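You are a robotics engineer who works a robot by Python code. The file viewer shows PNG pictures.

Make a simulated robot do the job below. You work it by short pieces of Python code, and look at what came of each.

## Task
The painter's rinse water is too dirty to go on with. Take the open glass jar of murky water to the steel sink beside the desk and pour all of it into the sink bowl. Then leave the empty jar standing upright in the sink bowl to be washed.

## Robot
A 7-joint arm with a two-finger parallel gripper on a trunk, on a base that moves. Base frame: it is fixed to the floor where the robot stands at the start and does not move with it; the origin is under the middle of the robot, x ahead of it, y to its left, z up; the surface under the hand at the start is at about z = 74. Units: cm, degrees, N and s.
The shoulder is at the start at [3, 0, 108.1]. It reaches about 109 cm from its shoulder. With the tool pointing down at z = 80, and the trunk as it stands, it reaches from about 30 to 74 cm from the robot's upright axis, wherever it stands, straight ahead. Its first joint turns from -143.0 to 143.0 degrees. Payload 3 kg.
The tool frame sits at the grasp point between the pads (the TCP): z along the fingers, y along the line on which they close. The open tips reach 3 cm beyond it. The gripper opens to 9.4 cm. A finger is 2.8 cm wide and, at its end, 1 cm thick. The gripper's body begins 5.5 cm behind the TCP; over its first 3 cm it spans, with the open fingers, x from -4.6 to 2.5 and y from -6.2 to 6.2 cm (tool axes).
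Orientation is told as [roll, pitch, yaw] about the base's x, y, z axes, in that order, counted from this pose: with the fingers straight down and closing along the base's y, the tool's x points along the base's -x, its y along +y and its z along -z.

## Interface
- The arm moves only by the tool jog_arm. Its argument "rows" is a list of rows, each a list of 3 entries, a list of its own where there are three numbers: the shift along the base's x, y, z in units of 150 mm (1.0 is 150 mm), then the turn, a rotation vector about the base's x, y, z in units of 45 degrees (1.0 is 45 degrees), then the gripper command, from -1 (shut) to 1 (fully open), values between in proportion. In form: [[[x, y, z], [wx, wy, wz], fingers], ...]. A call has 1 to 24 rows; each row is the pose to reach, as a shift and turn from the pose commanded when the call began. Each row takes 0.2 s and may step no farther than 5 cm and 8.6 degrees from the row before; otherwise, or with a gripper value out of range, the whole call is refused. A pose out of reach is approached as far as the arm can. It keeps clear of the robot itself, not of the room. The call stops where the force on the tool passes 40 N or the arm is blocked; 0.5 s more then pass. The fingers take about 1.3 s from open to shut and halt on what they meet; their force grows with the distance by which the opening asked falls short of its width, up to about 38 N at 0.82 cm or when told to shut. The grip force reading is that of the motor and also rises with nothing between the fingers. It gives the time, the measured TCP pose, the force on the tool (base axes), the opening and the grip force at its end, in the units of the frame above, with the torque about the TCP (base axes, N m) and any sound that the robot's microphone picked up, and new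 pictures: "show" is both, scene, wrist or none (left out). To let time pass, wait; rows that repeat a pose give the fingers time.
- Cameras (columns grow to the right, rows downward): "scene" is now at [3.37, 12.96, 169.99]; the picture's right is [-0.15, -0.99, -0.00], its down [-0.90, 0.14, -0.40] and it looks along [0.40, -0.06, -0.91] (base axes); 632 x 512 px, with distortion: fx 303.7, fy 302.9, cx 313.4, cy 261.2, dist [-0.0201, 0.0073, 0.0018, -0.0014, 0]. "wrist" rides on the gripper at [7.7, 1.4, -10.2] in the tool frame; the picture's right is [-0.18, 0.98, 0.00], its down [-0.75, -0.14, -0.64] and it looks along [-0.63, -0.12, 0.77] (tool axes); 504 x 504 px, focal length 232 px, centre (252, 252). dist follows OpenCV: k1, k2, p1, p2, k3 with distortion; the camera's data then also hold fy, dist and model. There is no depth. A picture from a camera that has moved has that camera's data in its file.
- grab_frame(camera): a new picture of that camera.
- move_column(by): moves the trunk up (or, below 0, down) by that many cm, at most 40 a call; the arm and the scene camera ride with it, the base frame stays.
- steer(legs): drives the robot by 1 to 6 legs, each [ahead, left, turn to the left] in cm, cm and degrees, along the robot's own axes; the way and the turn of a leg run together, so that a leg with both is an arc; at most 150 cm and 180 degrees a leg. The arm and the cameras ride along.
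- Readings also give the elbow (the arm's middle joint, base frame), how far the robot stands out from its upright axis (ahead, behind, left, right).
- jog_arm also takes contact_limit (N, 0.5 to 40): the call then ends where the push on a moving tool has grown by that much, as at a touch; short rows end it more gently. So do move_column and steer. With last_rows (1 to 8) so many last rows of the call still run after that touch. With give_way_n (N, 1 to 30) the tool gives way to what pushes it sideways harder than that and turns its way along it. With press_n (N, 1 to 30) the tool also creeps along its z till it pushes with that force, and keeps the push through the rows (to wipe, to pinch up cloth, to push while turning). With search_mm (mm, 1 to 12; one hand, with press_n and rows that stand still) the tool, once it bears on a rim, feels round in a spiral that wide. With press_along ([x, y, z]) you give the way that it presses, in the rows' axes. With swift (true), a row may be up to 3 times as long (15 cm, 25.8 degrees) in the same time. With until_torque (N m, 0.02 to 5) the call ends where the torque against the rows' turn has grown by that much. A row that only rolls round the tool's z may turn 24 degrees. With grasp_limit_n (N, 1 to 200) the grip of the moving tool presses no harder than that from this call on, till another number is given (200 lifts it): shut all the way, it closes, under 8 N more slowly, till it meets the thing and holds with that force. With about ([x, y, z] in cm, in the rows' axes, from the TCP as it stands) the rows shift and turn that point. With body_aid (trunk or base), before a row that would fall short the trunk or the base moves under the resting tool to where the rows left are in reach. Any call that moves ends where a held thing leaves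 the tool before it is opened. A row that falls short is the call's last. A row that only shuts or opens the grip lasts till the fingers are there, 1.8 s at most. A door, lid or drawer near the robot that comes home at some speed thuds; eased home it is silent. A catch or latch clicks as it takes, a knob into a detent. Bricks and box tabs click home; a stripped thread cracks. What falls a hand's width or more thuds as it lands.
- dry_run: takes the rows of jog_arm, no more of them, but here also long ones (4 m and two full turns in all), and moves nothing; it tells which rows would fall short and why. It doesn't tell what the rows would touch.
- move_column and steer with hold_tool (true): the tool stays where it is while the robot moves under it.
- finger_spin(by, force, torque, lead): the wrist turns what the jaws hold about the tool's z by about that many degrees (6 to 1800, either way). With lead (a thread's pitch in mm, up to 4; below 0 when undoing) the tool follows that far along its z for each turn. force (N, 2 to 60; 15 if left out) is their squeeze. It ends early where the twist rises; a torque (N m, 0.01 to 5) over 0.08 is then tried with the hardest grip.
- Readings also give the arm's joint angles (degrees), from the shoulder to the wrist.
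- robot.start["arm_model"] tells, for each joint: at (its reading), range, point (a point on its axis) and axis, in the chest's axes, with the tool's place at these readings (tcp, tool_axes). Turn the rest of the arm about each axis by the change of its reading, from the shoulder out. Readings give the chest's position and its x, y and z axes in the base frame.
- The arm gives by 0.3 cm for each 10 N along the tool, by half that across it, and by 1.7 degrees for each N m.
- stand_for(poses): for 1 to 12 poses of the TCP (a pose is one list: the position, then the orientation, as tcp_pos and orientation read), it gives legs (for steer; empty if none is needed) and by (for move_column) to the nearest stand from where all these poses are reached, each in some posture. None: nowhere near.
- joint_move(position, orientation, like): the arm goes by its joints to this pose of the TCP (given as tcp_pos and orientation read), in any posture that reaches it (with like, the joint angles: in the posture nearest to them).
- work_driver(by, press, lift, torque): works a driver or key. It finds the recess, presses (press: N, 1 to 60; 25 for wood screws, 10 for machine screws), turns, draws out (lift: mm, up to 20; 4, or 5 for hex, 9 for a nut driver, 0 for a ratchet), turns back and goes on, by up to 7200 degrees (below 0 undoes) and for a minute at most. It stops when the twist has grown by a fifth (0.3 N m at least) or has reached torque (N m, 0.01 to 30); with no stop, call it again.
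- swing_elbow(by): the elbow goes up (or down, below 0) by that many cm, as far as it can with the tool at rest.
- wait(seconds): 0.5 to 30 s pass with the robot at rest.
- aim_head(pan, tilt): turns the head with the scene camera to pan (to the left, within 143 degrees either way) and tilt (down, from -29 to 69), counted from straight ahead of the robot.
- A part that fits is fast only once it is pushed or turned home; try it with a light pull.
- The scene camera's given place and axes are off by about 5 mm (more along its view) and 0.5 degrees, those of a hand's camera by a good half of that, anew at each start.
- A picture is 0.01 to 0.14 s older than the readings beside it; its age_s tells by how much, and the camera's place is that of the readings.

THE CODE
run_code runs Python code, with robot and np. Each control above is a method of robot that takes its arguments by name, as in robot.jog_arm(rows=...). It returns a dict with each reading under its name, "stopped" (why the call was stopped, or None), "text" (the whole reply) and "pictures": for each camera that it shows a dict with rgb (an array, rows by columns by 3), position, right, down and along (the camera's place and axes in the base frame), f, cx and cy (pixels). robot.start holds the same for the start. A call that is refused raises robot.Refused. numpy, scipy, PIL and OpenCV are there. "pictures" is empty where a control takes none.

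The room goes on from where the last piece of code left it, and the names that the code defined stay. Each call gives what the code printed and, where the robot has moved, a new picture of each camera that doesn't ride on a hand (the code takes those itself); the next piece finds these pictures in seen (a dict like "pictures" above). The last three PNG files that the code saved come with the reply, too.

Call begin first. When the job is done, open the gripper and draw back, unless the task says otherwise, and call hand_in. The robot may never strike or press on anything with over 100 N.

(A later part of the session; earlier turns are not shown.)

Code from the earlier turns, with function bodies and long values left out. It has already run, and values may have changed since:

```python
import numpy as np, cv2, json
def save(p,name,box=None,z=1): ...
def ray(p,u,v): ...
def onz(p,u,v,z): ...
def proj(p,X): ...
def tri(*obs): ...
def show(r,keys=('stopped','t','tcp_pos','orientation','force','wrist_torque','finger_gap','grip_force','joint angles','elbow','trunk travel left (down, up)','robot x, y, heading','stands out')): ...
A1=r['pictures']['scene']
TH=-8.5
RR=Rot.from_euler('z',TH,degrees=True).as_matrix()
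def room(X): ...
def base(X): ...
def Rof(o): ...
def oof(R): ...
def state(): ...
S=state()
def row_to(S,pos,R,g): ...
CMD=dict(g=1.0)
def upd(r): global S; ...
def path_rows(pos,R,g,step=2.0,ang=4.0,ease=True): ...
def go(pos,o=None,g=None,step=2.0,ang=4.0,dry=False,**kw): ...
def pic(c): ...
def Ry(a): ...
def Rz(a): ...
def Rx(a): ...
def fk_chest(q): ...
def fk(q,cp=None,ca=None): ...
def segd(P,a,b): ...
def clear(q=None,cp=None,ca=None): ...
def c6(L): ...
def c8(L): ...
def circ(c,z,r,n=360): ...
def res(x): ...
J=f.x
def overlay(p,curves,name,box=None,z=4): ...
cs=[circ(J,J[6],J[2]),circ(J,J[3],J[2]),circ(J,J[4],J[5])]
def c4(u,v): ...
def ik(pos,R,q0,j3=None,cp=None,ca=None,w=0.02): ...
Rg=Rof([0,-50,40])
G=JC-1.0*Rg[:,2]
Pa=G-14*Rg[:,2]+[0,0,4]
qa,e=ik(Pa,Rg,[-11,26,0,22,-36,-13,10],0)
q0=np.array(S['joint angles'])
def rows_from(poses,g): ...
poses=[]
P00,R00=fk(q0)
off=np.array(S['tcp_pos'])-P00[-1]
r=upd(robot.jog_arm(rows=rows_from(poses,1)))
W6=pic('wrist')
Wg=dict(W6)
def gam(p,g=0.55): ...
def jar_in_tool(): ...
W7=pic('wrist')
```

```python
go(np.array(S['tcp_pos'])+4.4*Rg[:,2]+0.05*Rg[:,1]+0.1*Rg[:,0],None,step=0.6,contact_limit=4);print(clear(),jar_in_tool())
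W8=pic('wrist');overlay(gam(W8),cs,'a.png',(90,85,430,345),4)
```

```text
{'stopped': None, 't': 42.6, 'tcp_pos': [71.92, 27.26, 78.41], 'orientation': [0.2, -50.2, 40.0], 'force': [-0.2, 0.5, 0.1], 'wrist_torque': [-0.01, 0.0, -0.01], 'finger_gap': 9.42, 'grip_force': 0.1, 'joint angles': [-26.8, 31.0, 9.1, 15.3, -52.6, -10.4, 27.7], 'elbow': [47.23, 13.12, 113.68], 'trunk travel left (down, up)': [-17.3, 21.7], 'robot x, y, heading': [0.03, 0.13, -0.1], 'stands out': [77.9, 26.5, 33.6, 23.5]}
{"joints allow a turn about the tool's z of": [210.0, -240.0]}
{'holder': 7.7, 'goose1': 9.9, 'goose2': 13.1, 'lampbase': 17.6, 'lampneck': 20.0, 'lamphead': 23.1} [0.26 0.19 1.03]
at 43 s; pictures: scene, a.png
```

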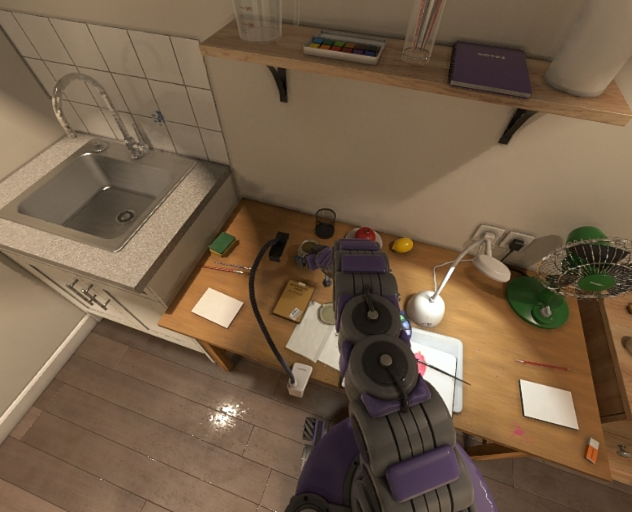

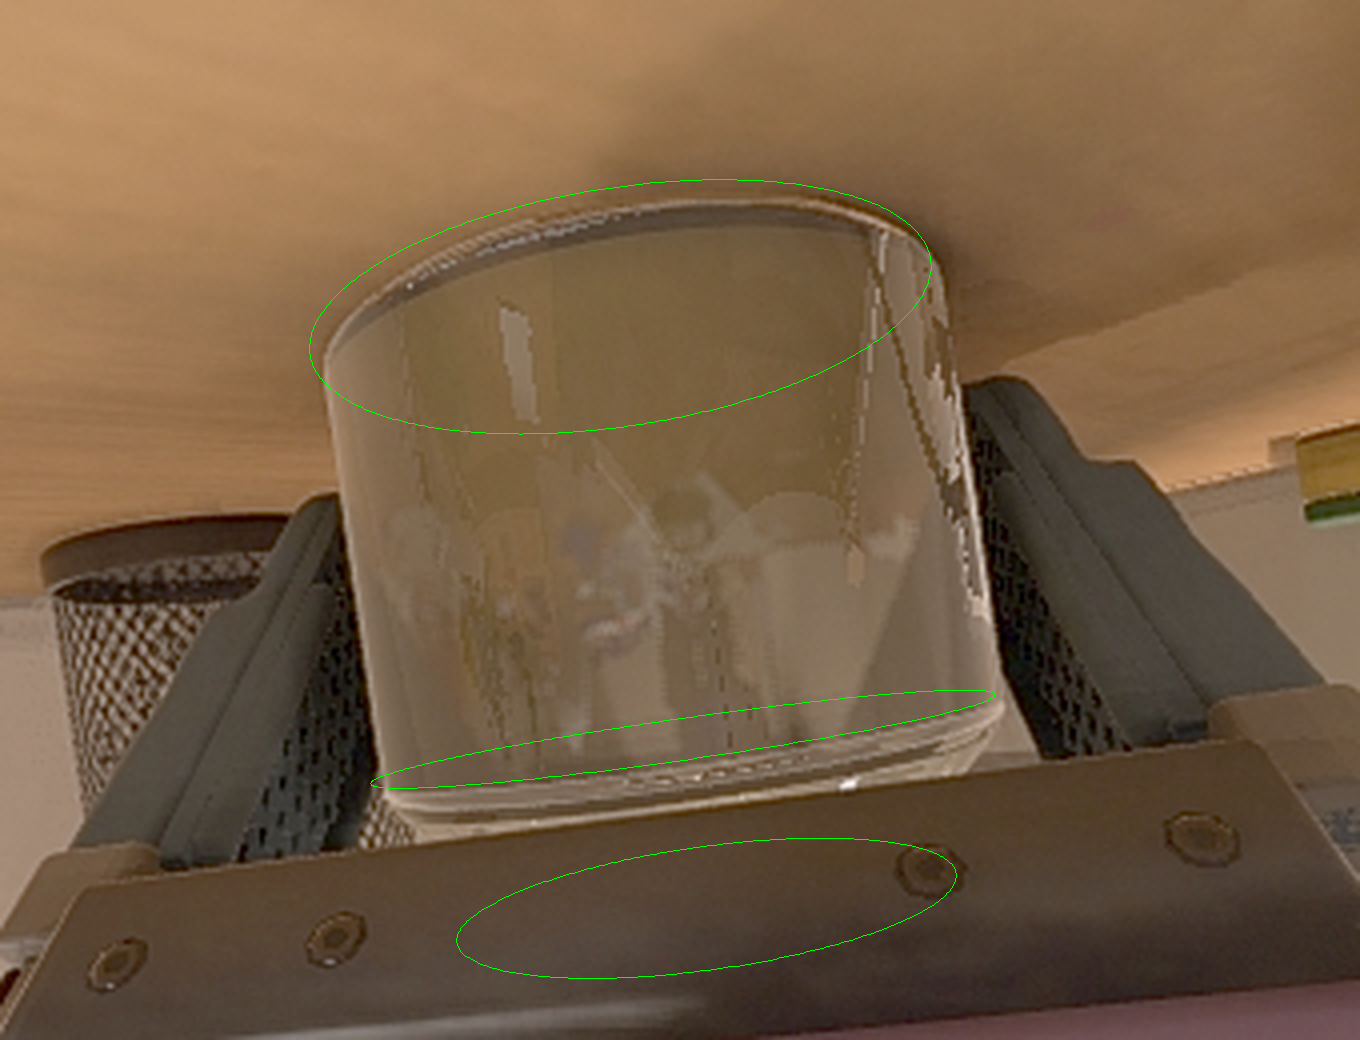

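```python
r=upd(robot.wait(seconds=2));F0=np.array(r['force']);print(r['force'],r['wrist_torque'])
y=(0.1*Rg[:,1]/15).tolist()
rows=[[y,[0,0,0],g] for g in (1,0.95,0.9,0.85,0.8,0.75,0.7,0.6,0.4,0,-1,-1)]
r=upd(robot.jog_arm(rows=rows));show(r);CMD['g']=-1
Sg=dict(S)
W9=pic('wrist')
go(np.array(S['tcp_pos'])+[0,0,3],None,step=0.4)
r=upd(robot.wait(seconds=2));print(r['force'],r['wrist_torque'])
W10=pic('wrist')
save(gam(W9),'a.png',(90,85,430,345),3);save(gam(W10),'b.png',(90,85,430,345),3)
```

```text
[0.4, 1.2, -0.9] [-0.03, 0.0, 0.01]
{'stopped': None, 't': 47.9, 'tcp_pos': [71.74, 27.29, 78.42], 'orientation': [0.2, -50.3, 39.9], 'force': [-0.2, -0.1, 0.3], 'wrist_torque': [0.09, 0.06, 0.02], 'finger_gap': 9.21, 'grip_force': 37.5, 'joint angles': [-27.2, 31.0, 9.3, 15.4, -52.3, -10.5, 27.4], 'elbow': [46.94, 12.81, 113.76], 'trunk travel left (down, up)': [-17.3, 21.7], 'robot x, y, heading': [0.03, 0.13, -0.1], 'stands out': [77.8, 26.5, 33.7, 23.5]}
{'mean force': [-0.19, -0.19, 0.31], "joints allow a turn about the tool's z of": [210.0, -240.0]}
{'stopped': None, 't': 50.8, 'tcp_pos': [71.7, 27.42, 81.31], 'orientation': [0.1, -50.2, 40.0], 'force': [0.0, 1.0, -5.0], 'wrist_torque': [0.01, 0.03, -0.03], 'finger_gap': 9.21, 'grip_force': 37.1, 'joint angles': [-27.1, 29.2, 9.8, 16.7, -52.4, -10.3, 25.4], 'elbow': [47.33, 12.84, 116.46], 'trunk travel left (down, up)': [-17.3, 21.7], 'robot x, y, heading': [0.03, 0.13, -0.1], 'stands out': [77.7, 26.5, 33.7, 23.5]}
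{"joints allow a turn about the tool's z of": [150.0, -250.0]}
[0.0, -0.8, -4.2] [0.01, 0.06, -0.02]
at 53 s; pictures: scene, a.png, b.png
```

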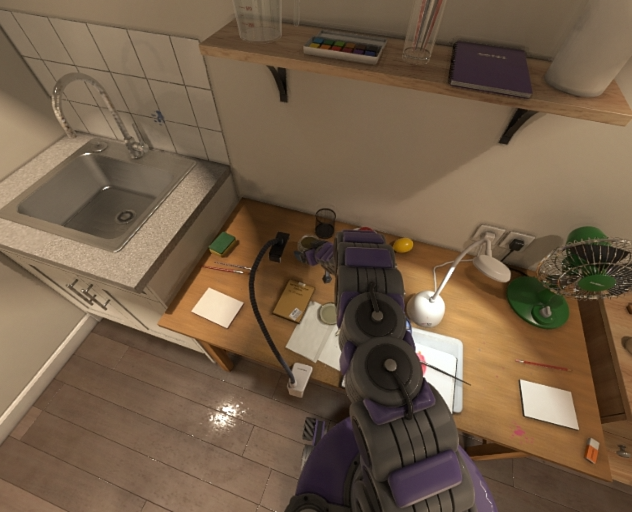

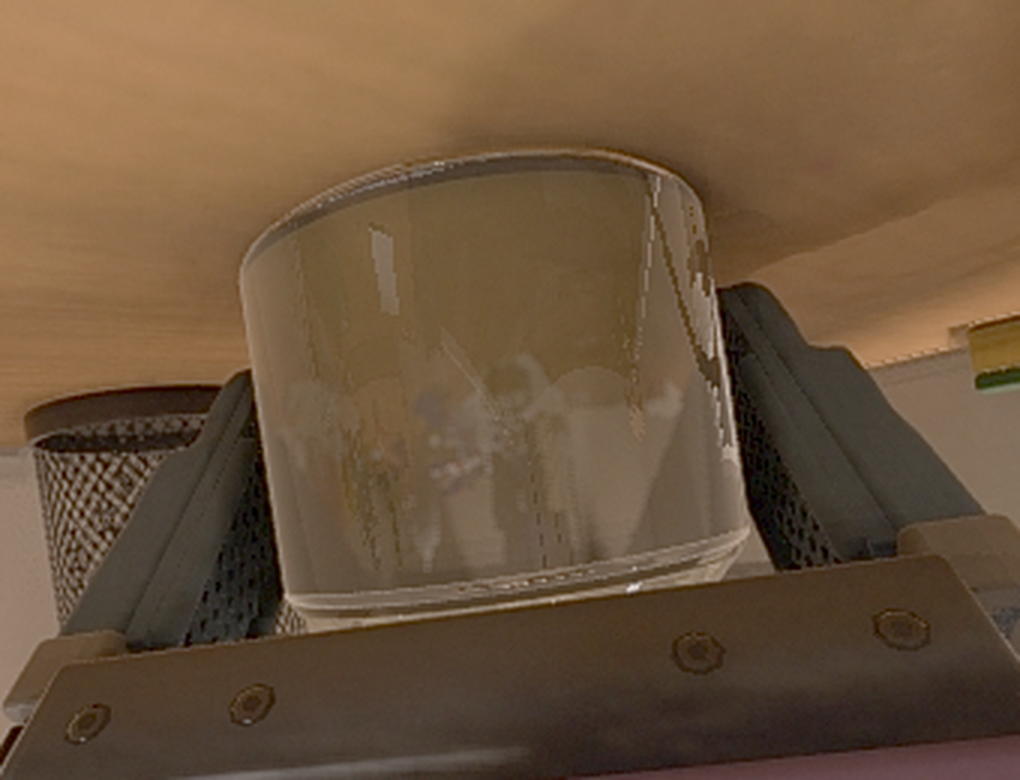

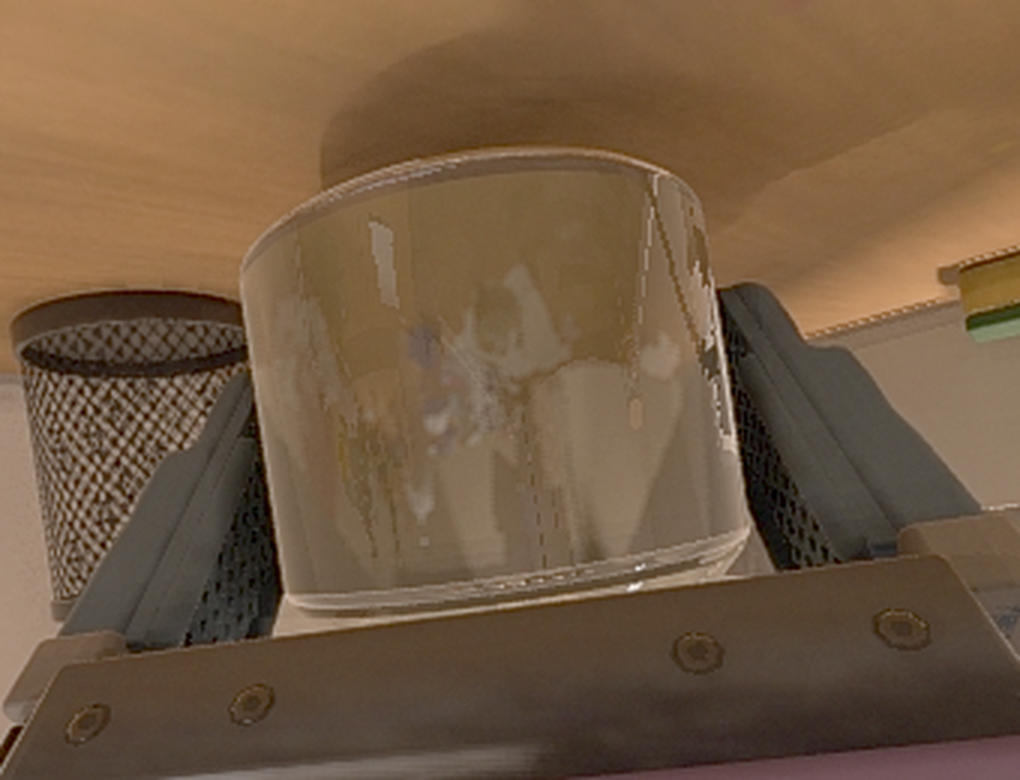

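```python
print(r['text'])
go([68,23,92],None,step=1.0);print(clear())
go([57,11,108],[0,-50,28],step=1.5,ang=1.5);print(clear())
r=upd(robot.move_column(by=16));show(r);print(clear())
W11=pic('wrist');save(gam(W11),'a.png',None,2)
```

```text
t: 52.8
tcp_pos: [71.7, 27.44, 81.31]
orientation: [0.1, -50.2, 40.0]
force: [0.0, -0.8, -4.2]
mean force: [-0.05, -0.08, -5.04]
wrist_torque: [0.01, 0.06, -0.02]
finger_gap: 9.21
grip_force: 37.6
joint angles: [-27.1, 29.2, 9.8, 16.7, -52.4, -10.3, 25.4]
elbow: [47.33, 12.84, 116.46]
trunk travel left (down, up): [-17.3, 21.7]
robot x, y, heading: [0.03, 0.13, -0.1]
stands out: [77.7, 26.5, 33.7, 23.5]
chest position: [0.41, 0.21, 116.43]
chest axes: [[1.0, 0.0, -0.0037], [0.0, 1.0, -0.0023], [0.0037, 0.0023, 1.0]]
head pan, tilt: [10.0, 55.0]
{'stopped': None, 't': 57.0, 'tcp_pos': [68.06, 23.0, 92.09], 'orientation': [0.1, -50.2, 40.1], 'force': [-0.1, 0.2, -4.7], 'wrist_torque': [-0.04, 0.03, 0.04], 'finger_gap': 9.21, 'grip_force': 37.3, 'joint angles': [-28.2, 22.1, 18.8, 22.5, -57.7, -9.2, 10.1], 'elbow': [44.97, 5.74, 127.43], 'trunk travel left (down, up)': [-17.3, 21.7], 'robot x, y, heading': [0.03, 0.13, -0.1], 'stands out': [74.1, 26.5, 29.3, 23.5]}
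{"joints allow a turn about the tool's z of": [160.0, -210.0]}
{'holder': 9.0, 'goose1': 13.0, 'goose2': 19.0, 'lampbase': 21.9, 'lampneck': 21.7, 'lamphead': 19.4}
{'stopped': None, 't': 62.8, 'tcp_pos': [56.9, 10.89, 108.03], 'orientation': [0.3, -50.0, 27.8], 'force': [-0.8, 0.1, -4.0], 'wrist_torque': [0.01, 0.04, 0.01], 'finger_gap': 9.21, 'grip_force': 37.4, 'joint angles': [-3.5, 10.4, 15.9, 34.5, -20.1, -10.1, -30.4], 'elbow': [34.35, -7.06, 143.01], 'trunk travel left (down, up)': [-17.7, 21.3], 'robot x, y, heading': [0.03, 0.13, -0.1], 'stands out': [62.4, 26.5, 23.7, 23.5]}
{"joints allow a turn about the tool's z of": [260.0, -240.0]}
{'holder': 12.3, 'goose1': 15.0, 'goose2': 20.3, 'lampbase': 25.8, 'lampneck': 21.4, 'lamphead': 17.6}
{'stopped': None, 't': 65.5, 'tcp_pos': [56.82, 10.87, 123.99], 'orientation': [0.2, -50.0, 27.8], 'force': [0.2, 1.0, -4.8], 'wrist_torque': [-0.03, 0.03, 0.02], 'finger_gap': 9.21, 'grip_force': 37.0, 'joint angles': [-3.4, 10.4, 15.2, 34.6, -20.9, -10.2, -28.5], 'elbow': [34.48, -7.07, 159.31], 'trunk travel left (down, up)': [-34.2, 4.8], 'robot x, y, heading': [0.04, 0.13, -0.1], 'stands out': [62.3, 26.5, 23.7, 23.5]}
{'holder': 17.8, 'goose1': 18.7, 'goose2': 24.5, 'lampbase': 40.5, 'lampneck': 29.6, 'lamphead': 24.8}
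at 65 s; pictures: scene, a.png
```

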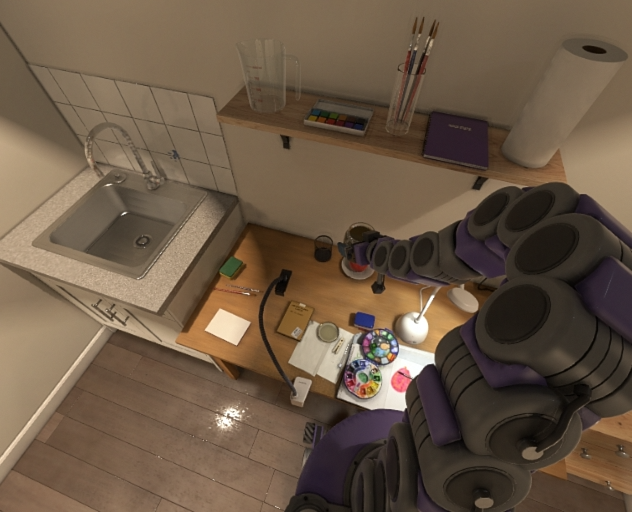

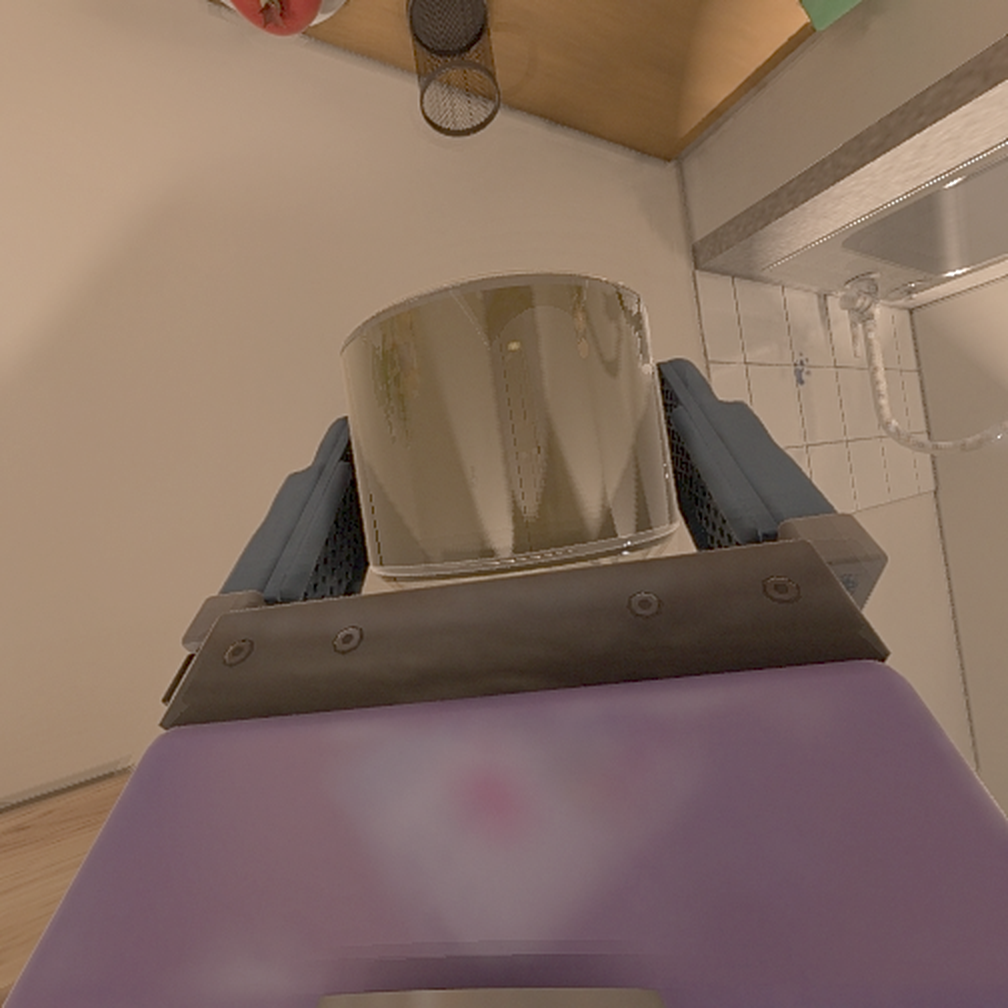

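```python
r=robot.aim_head(pan=140,tilt=62);save(r['pictures']['scene'],'a.png',None,1.5)
r=robot.aim_head(pan=-140,tilt=62);save(r['pictures']['scene'],'b.png',None,1.5)
r=robot.aim_head(pan=30,tilt=58)
```

```text
at 75 s; pictures: scene, a.png, b.png
```

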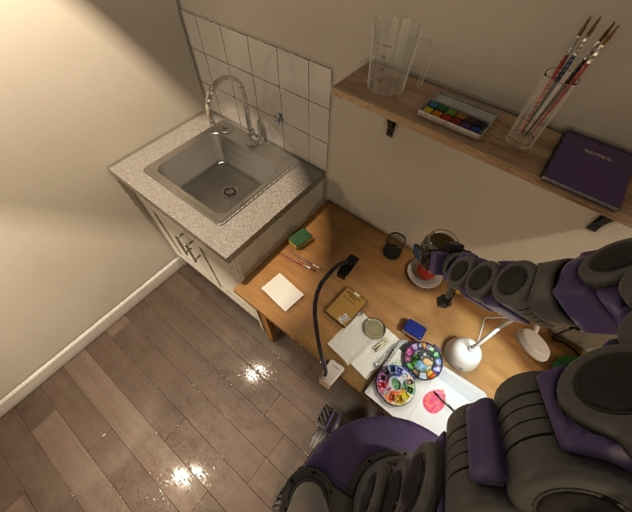

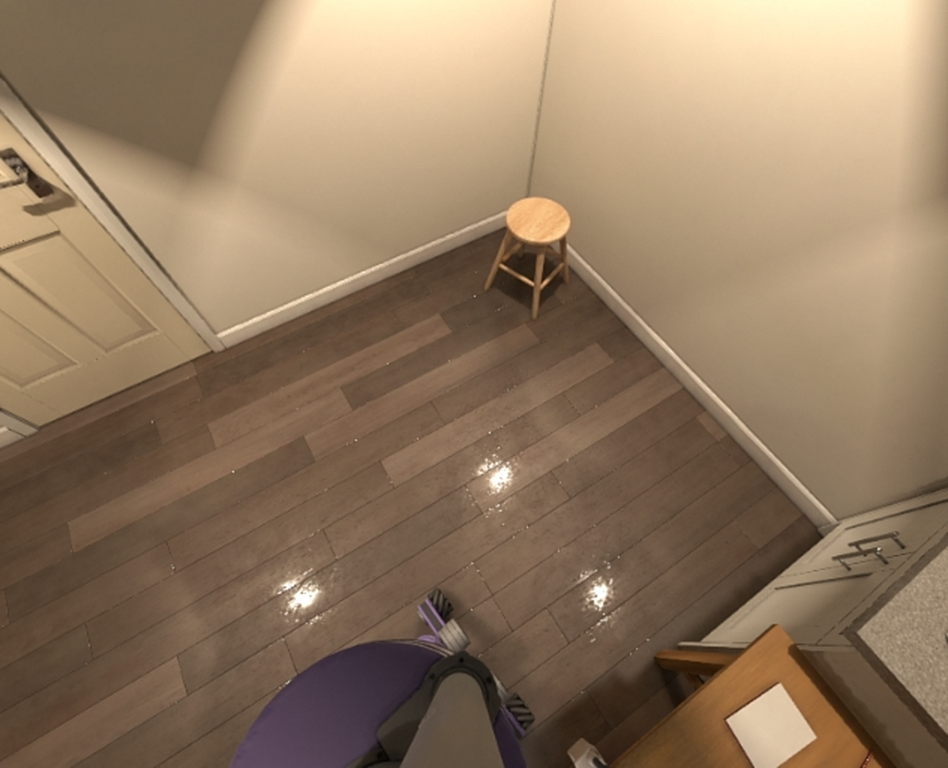

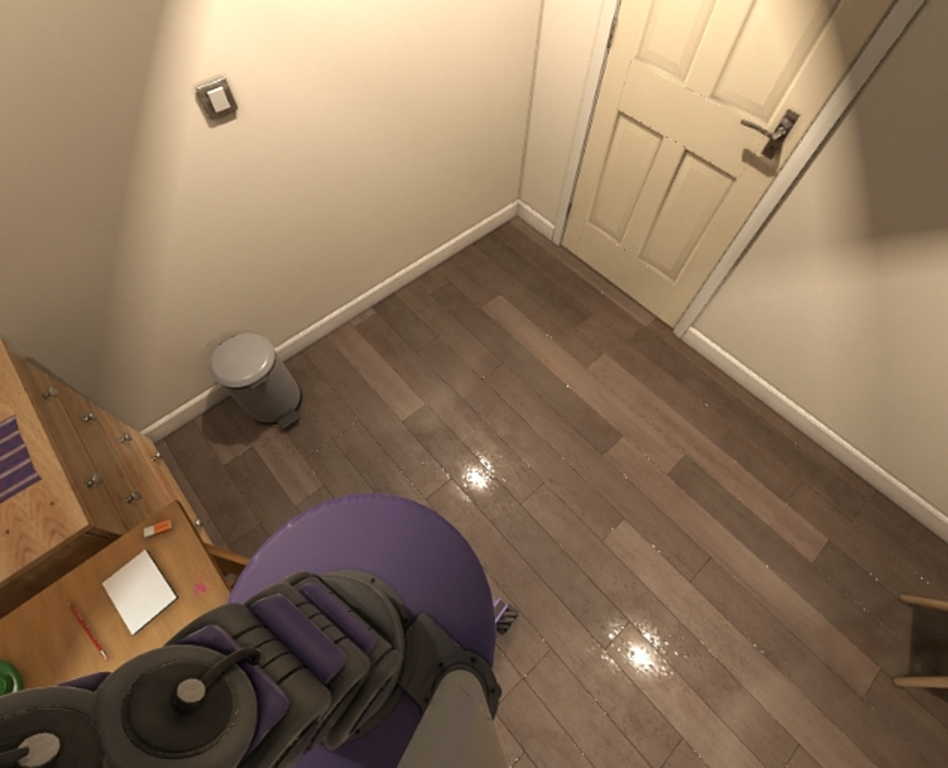

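```python
t0=S['t']
r=upd(robot.steer(legs=[[-35,3,-8.4]],contact_limit=15));show(r)
r=upd(robot.wait(seconds=3));print(r['mean force'])
```

```text
{'stopped': None, 't': 82.7, 'tcp_pos': [22.89, 8.24, 124.05], 'orientation': [0.3, -50.0, 19.8], 'force': [-0.6, -0.3, -5.6], 'wrist_torque': [-0.01, 0.02, -0.02], 'finger_gap': 9.21, 'grip_force': 37.2, 'joint angles': [-3.4, 10.4, 15.3, 34.5, -20.9, -10.2, -28.5], 'elbow': [-1.86, -5.98, 159.24], 'trunk travel left (down, up)': [-34.2, 4.8], 'robot x, y, heading': [-35.05, 5.51, -7.7], 'stands out': [62.4, 28.0, 25.9, 24.8]}
[0.14, 0.01, -5.15]
at 86 s; pictures: scene
```

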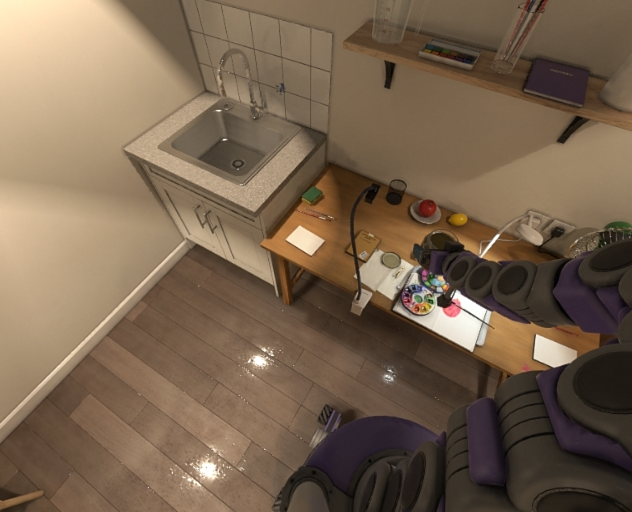

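```python
print(room([*S['robot x, y, heading'][:2],0]))
r=upd(robot.steer(legs=[[1.5,110,-0.7]],contact_limit=15));show(r)
r=upd(robot.wait(seconds=3));print(r['mean force'],room([*S['robot x, y, heading'][:2],0]),room(S['tcp_pos']))
C0=robot.aim_head(pan=0,tilt=50)['pictures']['scene'];save(C0,'a.png',None,2)
```

```text
[-35.5   0.3   0. ]
{'stopped': None, 't': 107.7, 'tcp_pos': [39.65, 116.32, 124.06], 'orientation': [0.4, -50.0, 19.8], 'force': [0.3, 0.4, -5.6], 'wrist_torque': [-0.03, 0.04, -0.03], 'finger_gap': 9.21, 'grip_force': 37.4, 'joint angles': [-3.4, 10.4, 15.2, 34.6, -20.9, -10.2, -28.5], 'elbow': [14.9, 102.23, 158.98], 'trunk travel left (down, up)': [-34.2, 4.8], 'robot x, y, heading': [-18.12, 113.44, -8.0], 'stands out': [62.4, 28.0, 25.8, 25.3]}
[0.03, 0.06, -4.97] [-34.7 109.5   0. ] [ 22.  120.9 124.1]
at 112 s; pictures: scene, a.png
```

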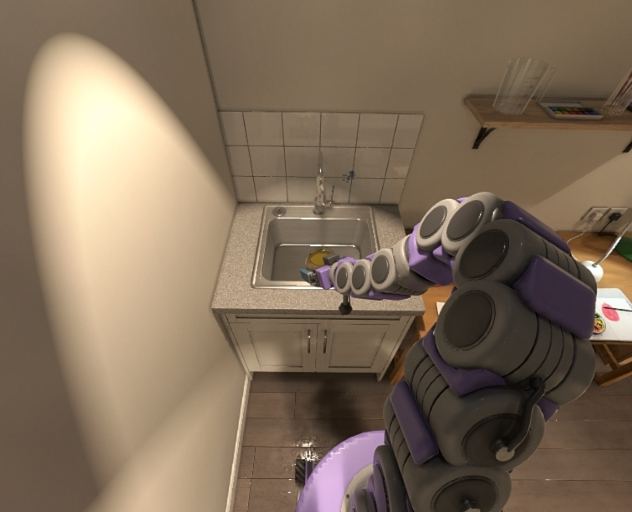

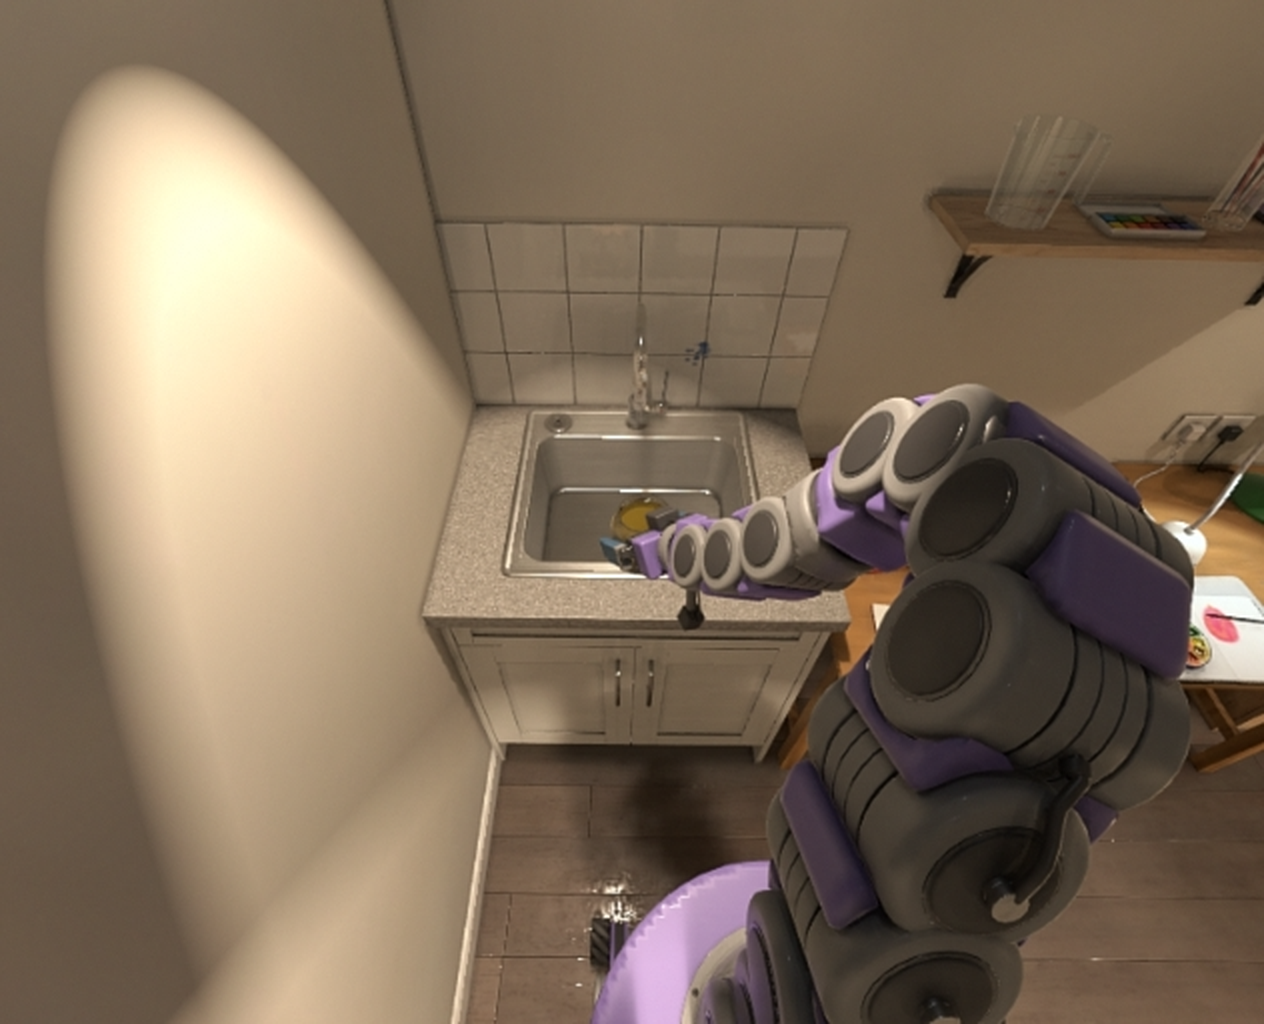

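```python
save(C0,'a.png',(200,140,440,330),5)
for n,(u,v) in dict(cFL=(424,617),cFR=(851,625),sinkFL=(503,574),sinkBL=(529,409),sinkBR=(744,411),bowlBL=(542,436),bowlBR=(732,438),bowlFL=(522,560),tapbase=(637,424)).items(): print(n,room(onz(C0,u/2,v/2,90)))
for n,(u,v) in dict(floorBL=(552,488),floorBR=(716,490),floorL=(543,556)).items(): print(n,room(onz(C0,u/2,v/2,73)))
for n,a,b in [('cFR',(315,626),(851,625)),('sinkBR',(416,387),(744,411)),('sinkFL',(69,490),(503,574)),('tapbase',(308,375),(637,424)),('flBL',(252,428),(558,489)),('plug',(236,358),(558,424))]:
    X,e=tri((A1,a[0]/2,a[1]/2),(C0,b[0]/2,b[1]/2));print(n,room(X),e)
```

```text
cFL [ 29.1 162.3  90. ]
cFR [28.2 82.5 90. ]
sinkFL [ 39.1 148.9  90. ]
sinkBL [ 89.5 149.5  90. ]
sinkBR [89.4 95.5 90. ]
bowlBL [ 79.5 145.2  90. ]
bowlBR [79.3 99.6 90. ]
bowlFL [ 42.5 145.6  90. ]
tapbase [ 84.1 122.4  90. ]
floorBL [ 78.3 144.3  73. ]
floorBR [ 78.  101.6  73. ]
floorL [ 56.2 144.5  73. ]
cFR [28.5 82.8 90.4] [0.45, 0.45]
sinkBR [87.8 96.  91.6] [0.18, 0.18]
sinkFL [ 38.4 148.6  91.5] [0.28, 0.28]
tapbase [ 83.3 122.5  91.4] [0.48, 0.48]
flBL [ 75.6 142.3  75.3] [0.1, 0.1]
plug [ 82.  141.5  92.4] [0.6, 0.6]
at 112 s; pictures: a.png
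```

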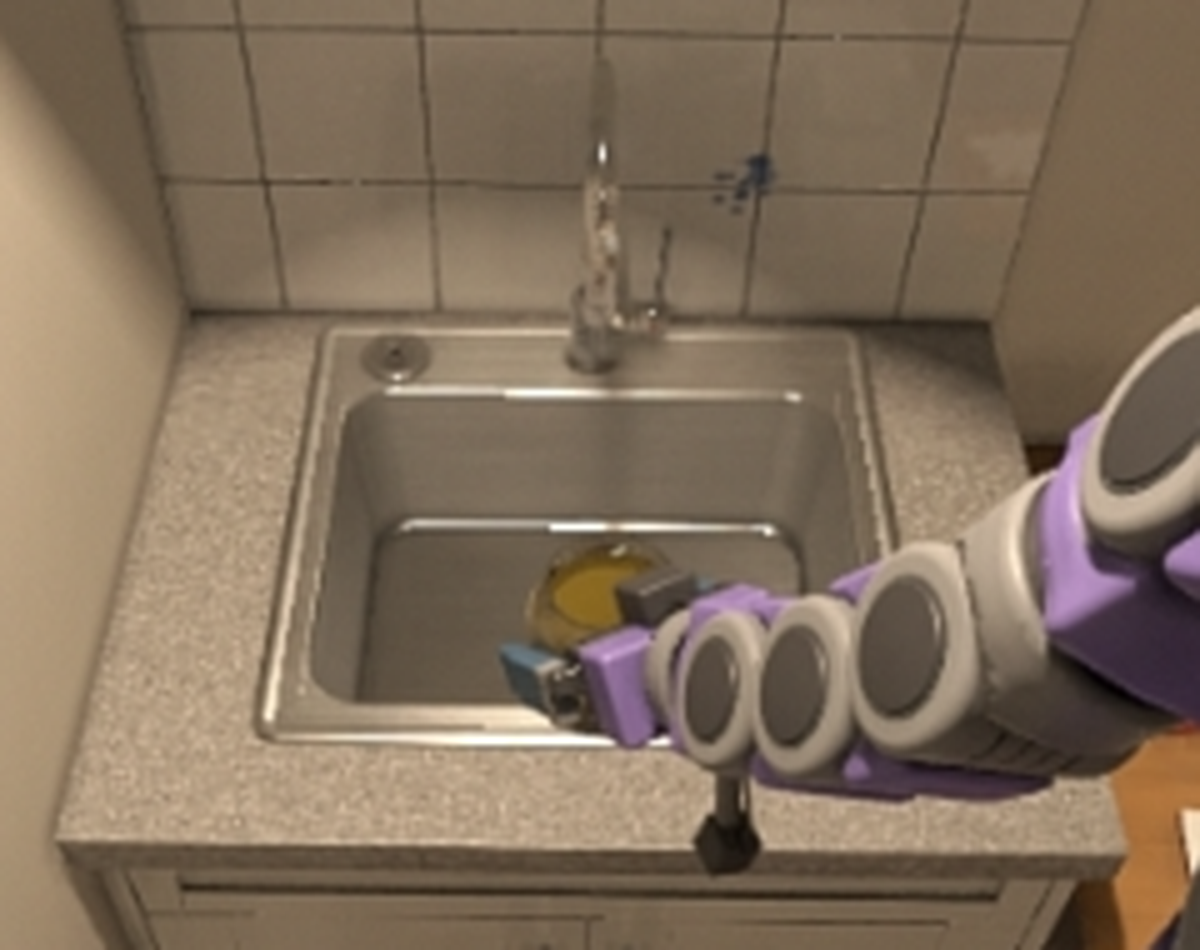

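```python
Rgr=Rof(Sg['orientation'])
U_t=Rgr.T@[0,0,1]                       # jar axis in tool
Fj=np.array([0,0,1.])-U_t*U_t[2];Fj/=np.linalg.norm(Fj);Lj=np.cross(U_t,Fj)
Jb=Rgr.T@(np.array([J[0],J[1],74.0])-Sg['tcp_pos']);Jb[1]=0   # jar foot centre in tool
print(U_t,Fj,Lj,Jb)
def Rpour(tau,psi,head):
    t,p=np.radians([tau,psi])
    up=U_t*np.cos(t)-np.sin(t)*(Lj*np.cos(p)+Fj*np.sin(p))   # world up in tool axes
    fw=np.array([0,0,1.])-up*up[2];fw/=np.linalg.norm(fw);lf=np.cross(up,fw)
    return Rz(TH+head)@np.array([fw,lf,up])
def pourpose(tau,head=10,xy=(60,116.5)):
    psi=np.interp(tau,[0,85,120,150],[35,35,58,72])
    R=Rpour(tau,psi,head)
    z=np.interp(tau,[0,40,60,90,120,150],[88,87,88,92,96,103])
    return base([xy[0],xy[1],z]),R
def lip(p,R):
    u=R@U_t;g=np.array([0,0,-1.])+u*u[2];g/=np.linalg.norm(g)+1e-9
    return p+R@Jb+8.2*u+3.5*g,u
def rimclear(P):
    Q=P@RR;Q=np.vstack([Q[:-1],(Q[:-2]+Q[1:-1])/2])
    inside=np.minimum.reduce([Q[:,0]-42,79-Q[:,0],Q[:,1]-100,145.5-Q[:,1]]).clip(0)
    out=(28-Q[:,0]).clip(0)
    return round(float(np.sqrt((inside+out)**2+(Q[:,2]-90.5).clip(0)**2).min()),1)
ca=Rz(TH).T
for stand,cz,head in (((-10,110),116.5,10),((-10,110),110,0),((-14,110),116.5,-10)):
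    cp=base([*stand,cz]);q=np.array([-3,15,5,28,-10,-10,-10.]);print(stand,cz,head)
    for tau in (0,20,40,60,75,90,105,120,135,150):
        p,R=pourpose(tau,head);q,e=ik(p,R,q,None,cp,ca);P,_=fk(q,cp,ca);l,u=lip(p,R)
        print(tau,q.round(0),round(e,2),rimclear(P),'el',round(np.degrees(np.arcsin(-R[2,2]))),room(l),room(u))
```

```text
[-0.77  0.   -0.64] [-0.64  0.    0.77] [ 0.  1. -0.] [2.92 0.   3.4 ]
(-10, 110) 116.5 10
0 [ -8.  23.   5.  25. -11. -13.  -2.] 0.0 9.7 el 40 [ 60.7 116.6  91.8] [-0. -0.  1.]
20 [ -5.  23.   1.  23. -11.  -8. -21.] 0.0 11.7 el 49 [ 61.2 121.4  89.7] [0.  0.3 0.9]
40 [ -1.  23.  -4.  23. -10.  -7. -47.] 0.0 11.8 el 51 [ 59.  121.9  87.4] [-0.2  0.6  0.8]
60 [  4.  23.  -8.  24.  -5. -10. -74.] 0.0 11.0 el 45 [ 57.3 121.   86.5] [-0.5  0.7  0.5]
75 [  5.  23. -11.  25.  -0. -15. -90.] 0.0 10.4 el 36 [ 56.9 120.   87.2] [-0.7  0.6  0.3]
90 [   7.   22.  -14.   27.    4.  -19. -105.] 0.0 10.1 el 28 [ 57.2 119.1  88. ] [-0.8  0.6  0. ]
105 [   8.   22.  -17.   27.    8.  -21. -122.] 0.0 10.4 el 23 [ 57.8 118.   89.1] [-0.9  0.4 -0.3]
120 [   9.   22.  -19.   28.   13.  -25. -137.] 0.0 9.8 el 14 [ 58.9 117.2  90.5] [-0.8  0.2 -0.5]
135 [   9.   23.  -21.   29.   19.  -30. -147.] 0.0 9.8 el 2 [ 60.3 116.8  93.9] [-0.7  0.1 -0.7]
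150 [  11.   24.  -22.   28.   24.  -35. -156.] 0.0 8.8 el -11 [ 61.8 116.6  97.6] [-0.5  0.  -0.9]
(-10, 110) 110 0
0 [-11.  20.   5.  26.   9. -12.  -9.] 0.0 9.6 el 40 [ 60.7 116.5  91.8] [-0.  0.  1.]
20 [ -6.  20.  -2.  24.  14.  -6. -30.] 0.0 11.6 el 49 [ 62.1 121.1  89.7] [0.1 0.3 0.9]
40 [  1.  20.  -9.  23.  12.  -5. -50.] 0.0 11.7 el 51 [ 60.  122.   87.4] [-0.1  0.6  0.8]
60 [  5.  20. -16.  25.  12.  -8. -68.] 0.0 10.9 el 45 [ 58.1 121.4  86.5] [-0.4  0.8  0.5]
75 [  6.  19. -20.  26.  17. -11. -81.] 0.0 10.3 el 36 [ 57.6 120.5  87.2] [-0.6  0.8  0.3]
90 [  7.  19. -24.  27.  23. -15. -93.] 0.0 10.0 el 28 [ 57.7 119.5  88. ] [-0.7  0.7  0. ]
105 [   7.   18.  -28.   28.   29.  -17. -109.] 0.0 10.3 el 23 [ 58.1 118.4  89.1] [-0.8  0.5 -0.3]
120 [   7.   19.  -30.   28.   37.  -20. -125.] 0.0 9.8 el 14 [ 59.1 117.4  90.5] [-0.8  0.4 -0.5]
135 [   7.   19.  -32.   29.   47.  -24. -137.] 0.0 9.8 el 2 [ 60.4 116.7  93.9] [-0.7  0.2 -0.7]
150 [   8.   21.  -33.   28.   54.  -28. -148.] 0.0 8.8 el -11 [ 61.8 116.3  97.6] [-0.5  0.1 -0.9]
(-14, 110) 116.5 -10
0 [-17.  25.   6.  21.  27. -11. -16.] 0.0 9.7 el 40 [ 60.7 116.4  91.8] [-0.  0.  1.]
20 [-15.  25.   5.  19.  45.  -6. -58.] 0.0 11.7 el 49 [ 62.8 120.7  89.7] [0.2 0.3 0.9]
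40 [-13.  25.   3.  19.  53.  -5. -96.] 0.0 11.8 el 51 [ 60.9 121.9  87.4] [0.  0.6 0.8]
60 [ -11.   25.    0.   20.   38.   -8. -105.] 0.0 11.0 el 45 [ 59.  121.7  86.5] [-0.3  0.8  0.5]
75 [  -9.   24.   -2.   22.   31.  -12. -112.] 0.0 10.4 el 36 [ 58.3 120.9  87.2] [-0.5  0.8  0.3]
90 [  -9.   24.   -4.   23.   30.  -16. -122.] 0.0 10.1 el 28 [ 58.2 119.9  88. ] [-0.6  0.8  0. ]
105 [  -8.   24.   -6.   24.   31.  -18. -139.] 0.0 10.4 el 23 [ 58.5 118.7  89.1] [-0.7  0.7 -0.3]
120 [  -7.   24.   -8.   25.   33.  -22. -152.] 0.0 9.8 el 14 [ 59.2 117.5  90.5] [-0.7  0.5 -0.5]
135 [  -7.   24.   -9.   25.   35.  -27. -161.] 0.0 9.8 el 2 [ 60.4 116.6  93.9] [-0.6  0.3 -0.7]
150 [  -6.   26.  -10.   25.   36.  -32. -169.] 0.0 8.8 el -11 [ 61.7 116.   97.6] [-0.5  0.2 -0.9]
at 112 s; pictures: none, as the robot has not moved
```

```python
r=upd(robot.move_column(by=-20));show(r)
r=upd(robot.steer(legs=[[24.5,0,-0.4]],contact_limit=15));show(r)
print(room([*S['robot x, y, heading'][:2],0]),room(S['tcp_pos']),S['chest position'])
p,R=pourpose(0)
go(base([57,116.5,100]),R,step=1.0,ang=1.5);print(room(S['tcp_pos']))
C1=robot.aim_head(pan=0,tilt=55)['pictures']['scene']
def rect(x0,x1,y0,y1,z): 
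    P=np.array([[x0,y0,z],[x1,y0,z],[x1,y1,z],[x0,y1,z],[x0,y0,z]],float)
    return np.vstack([np.linspace(a,b,10) for a,b in zip(P[:-1],P[1:])])@RR.T
overlay(C1,[rect(42,79.5,100,145.5,90.3),rect(28.5,90,82.5,162.3,90)],'a.png',(170,100,470,350),4)
W12=pic('wrist');save(gam(W12,0.7),'b.png',None,2)
```

```text
{'stopped': None, 't': 115.0, 'tcp_pos': [39.63, 116.29, 104.17], 'orientation': [0.4, -50.0, 19.9], 'force': [1.1, -0.6, -4.5], 'wrist_torque': [-0.02, 0.06, -0.04], 'finger_gap': 9.21, 'grip_force': 37.3, 'joint angles': [-3.3, 10.5, 15.1, 34.5, -21.2, -10.3, -28.1], 'elbow': [14.97, 102.31, 139.1], 'trunk travel left (down, up)': [-14.2, 24.8], 'robot x, y, heading': [-18.12, 113.45, -8.0], 'stands out': [62.4, 28.0, 24.7, 25.3]}
{'stopped': None, 't': 120.5, 'tcp_pos': [63.76, 112.71, 104.0], 'orientation': [0.3, -50.0, 19.6], 'force': [-0.9, 0.2, -4.8], 'wrist_torque': [-0.03, 0.01, -0.01], 'finger_gap': 9.21, 'grip_force': 37.3, 'joint angles': [-3.4, 10.5, 15.1, 34.5, -21.2, -10.3, -28.1], 'elbow': [39.04, 98.5, 139.22], 'trunk travel left (down, up)': [-14.3, 24.7], 'robot x, y, heading': [5.85, 110.12, -8.2], 'stands out': [62.4, 29.2, 24.7, 25.2]}
[-10.5 109.8   0. ] [ 46.4 120.9 104. ] [6.17, 110.16, 113.57]
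{'stopped': None, 't': 124.4, 'tcp_pos': [73.57, 106.87, 100.15], 'orientation': [0.3, -50.3, 1.4], 'force': [0.0, 0.5, -4.3], 'wrist_torque': [-0.02, 0.03, -0.02], 'finger_gap': 9.21, 'grip_force': 36.8, 'joint angles': [-10.2, 14.8, 12.7, 29.0, -3.7, -10.2, -21.8], 'elbow': [45.81, 102.1, 135.42], 'trunk travel left (down, up)': [-14.3, 24.7], 'robot x, y, heading': [5.84, 110.12, -8.2], 'stands out': [71.5, 29.2, 24.7, 25.2]}
{"joints allow a turn about the tool's z of": [240.0, -240.0]}
[ 57.  116.6 100.2]
at 125 s; pictures: scene, a.png, b.png
```

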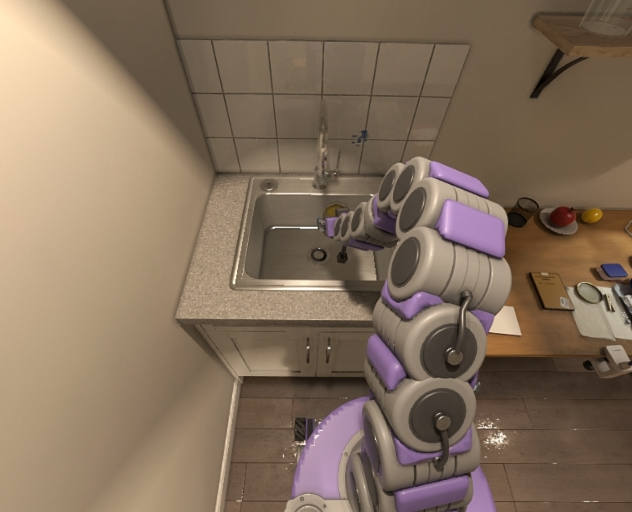

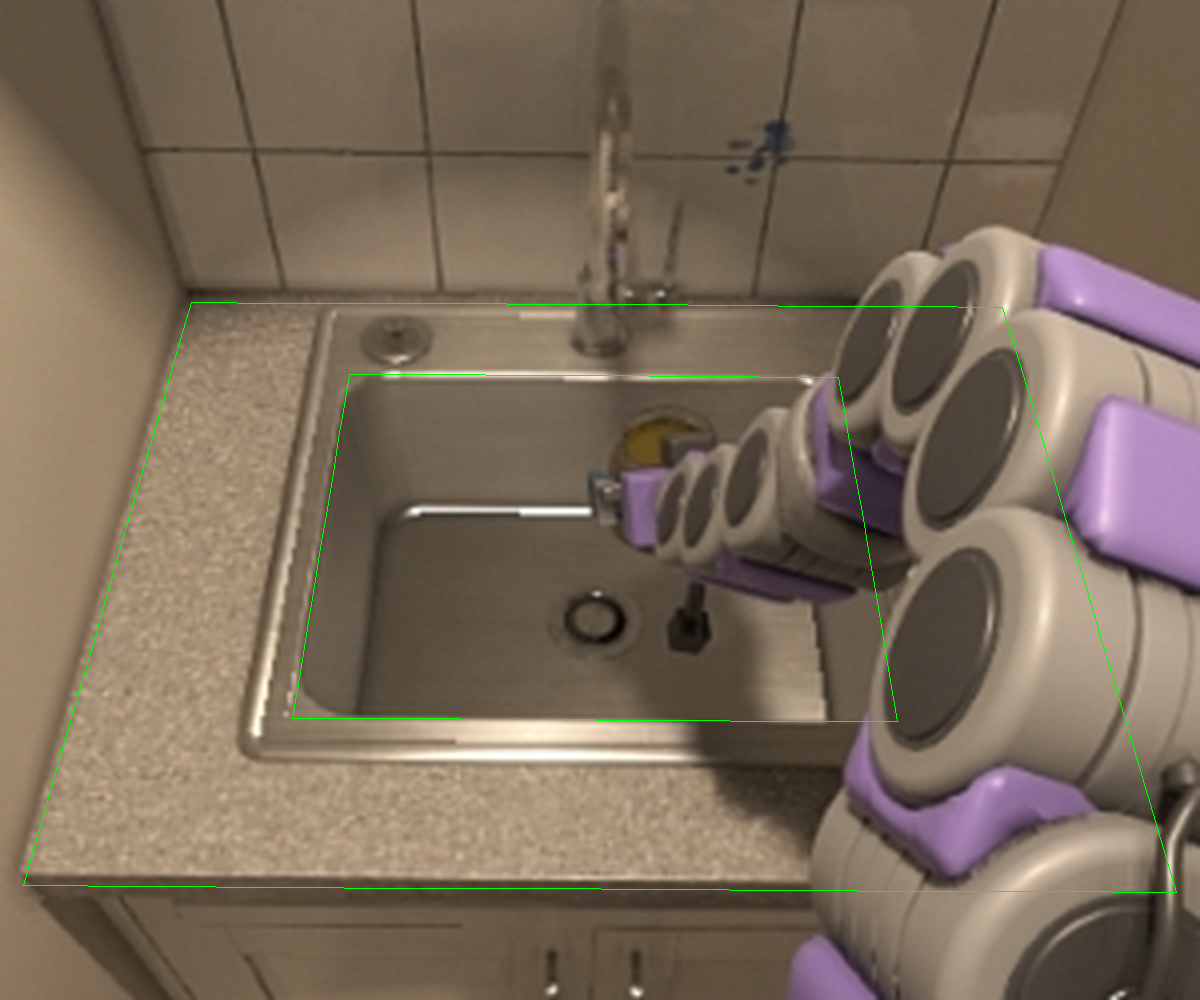

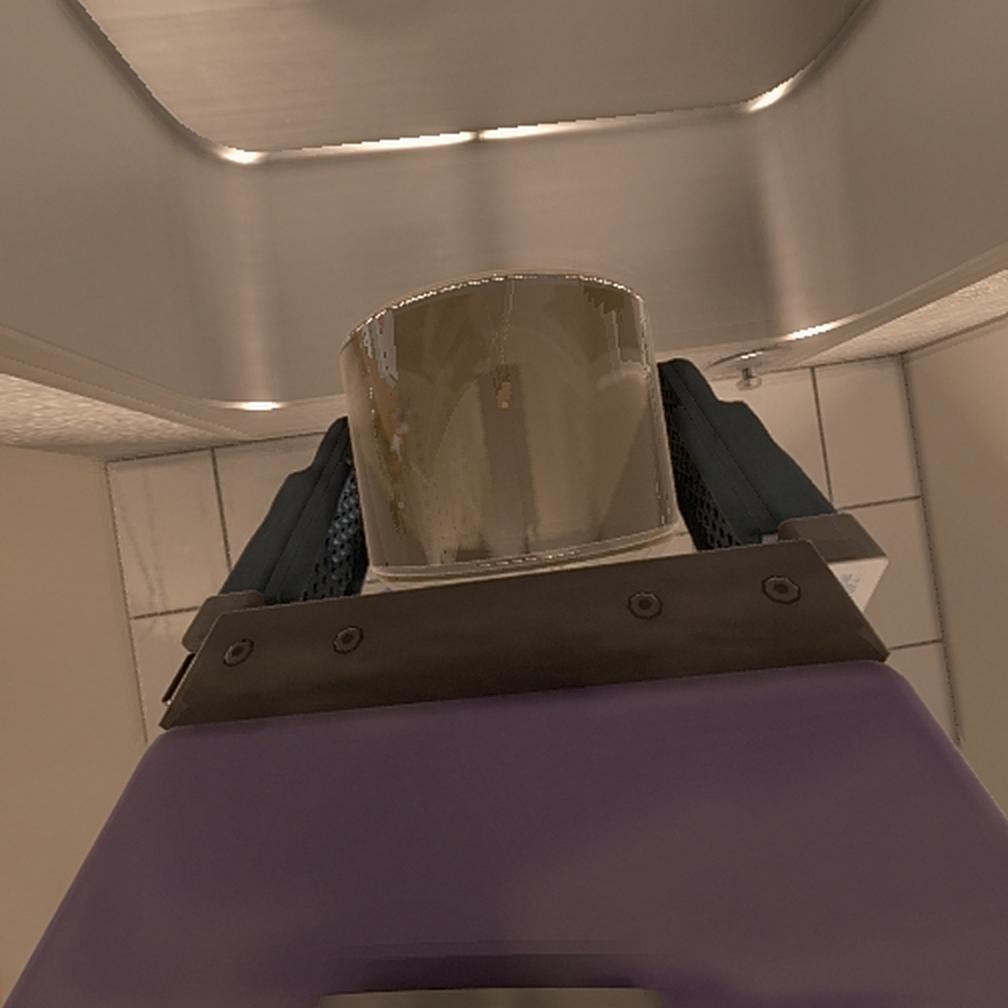

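```python
def pourpose(tau,head=10):
    psi=np.interp(tau,[0,85,120,150],[35,35,58,72])
    R=Rpour(tau,psi,head)
    z=np.interp(tau,[0,40,60,90,120,150],[89,87,88,92,96,103])
    x=np.interp(tau,[0,100,150],[63,63,60]);y=np.interp(tau,[0,100,150],[117,117,114])
    return base([x,y,z]),R
p,R=pourpose(0)
go(p,R,step=1.0,contact_limit=8);print(room(S['tcp_pos']),rimclear(fk(S['joint angles'])[0]))
print(robot.dry_run(rows=rows_from([pourpose(t) for t in np.linspace(6.25,150,24)],-1))['text'])
r=upd(robot.wait(seconds=2));print(r['mean force'])
```

```text
{'stopped': None, 't': 131.3, 'tcp_pos': [79.63, 106.46, 88.79], 'orientation': [0.3, -50.3, 1.4], 'force': [0.2, 0.4, -4.7], 'wrist_torque': [0.0, 0.07, 0.01], 'finger_gap': 9.21, 'grip_force': 36.6, 'joint angles': [-19.5, 22.1, 17.4, 22.7, -18.1, -9.3, -8.7], 'elbow': [51.31, 104.37, 124.35], 'trunk travel left (down, up)': [-14.3, 24.7], 'robot x, y, heading': [5.84, 110.12, -8.2], 'stands out': [77.6, 29.2, 24.7, 25.2]}
{"joints allow a turn about the tool's z of": [180.0, -190.0]}
[ 63.  117.1  88.8] 12.0
every row is in reach
[0.01, -0.08, -5.21]
at 133 s; pictures: scene
```

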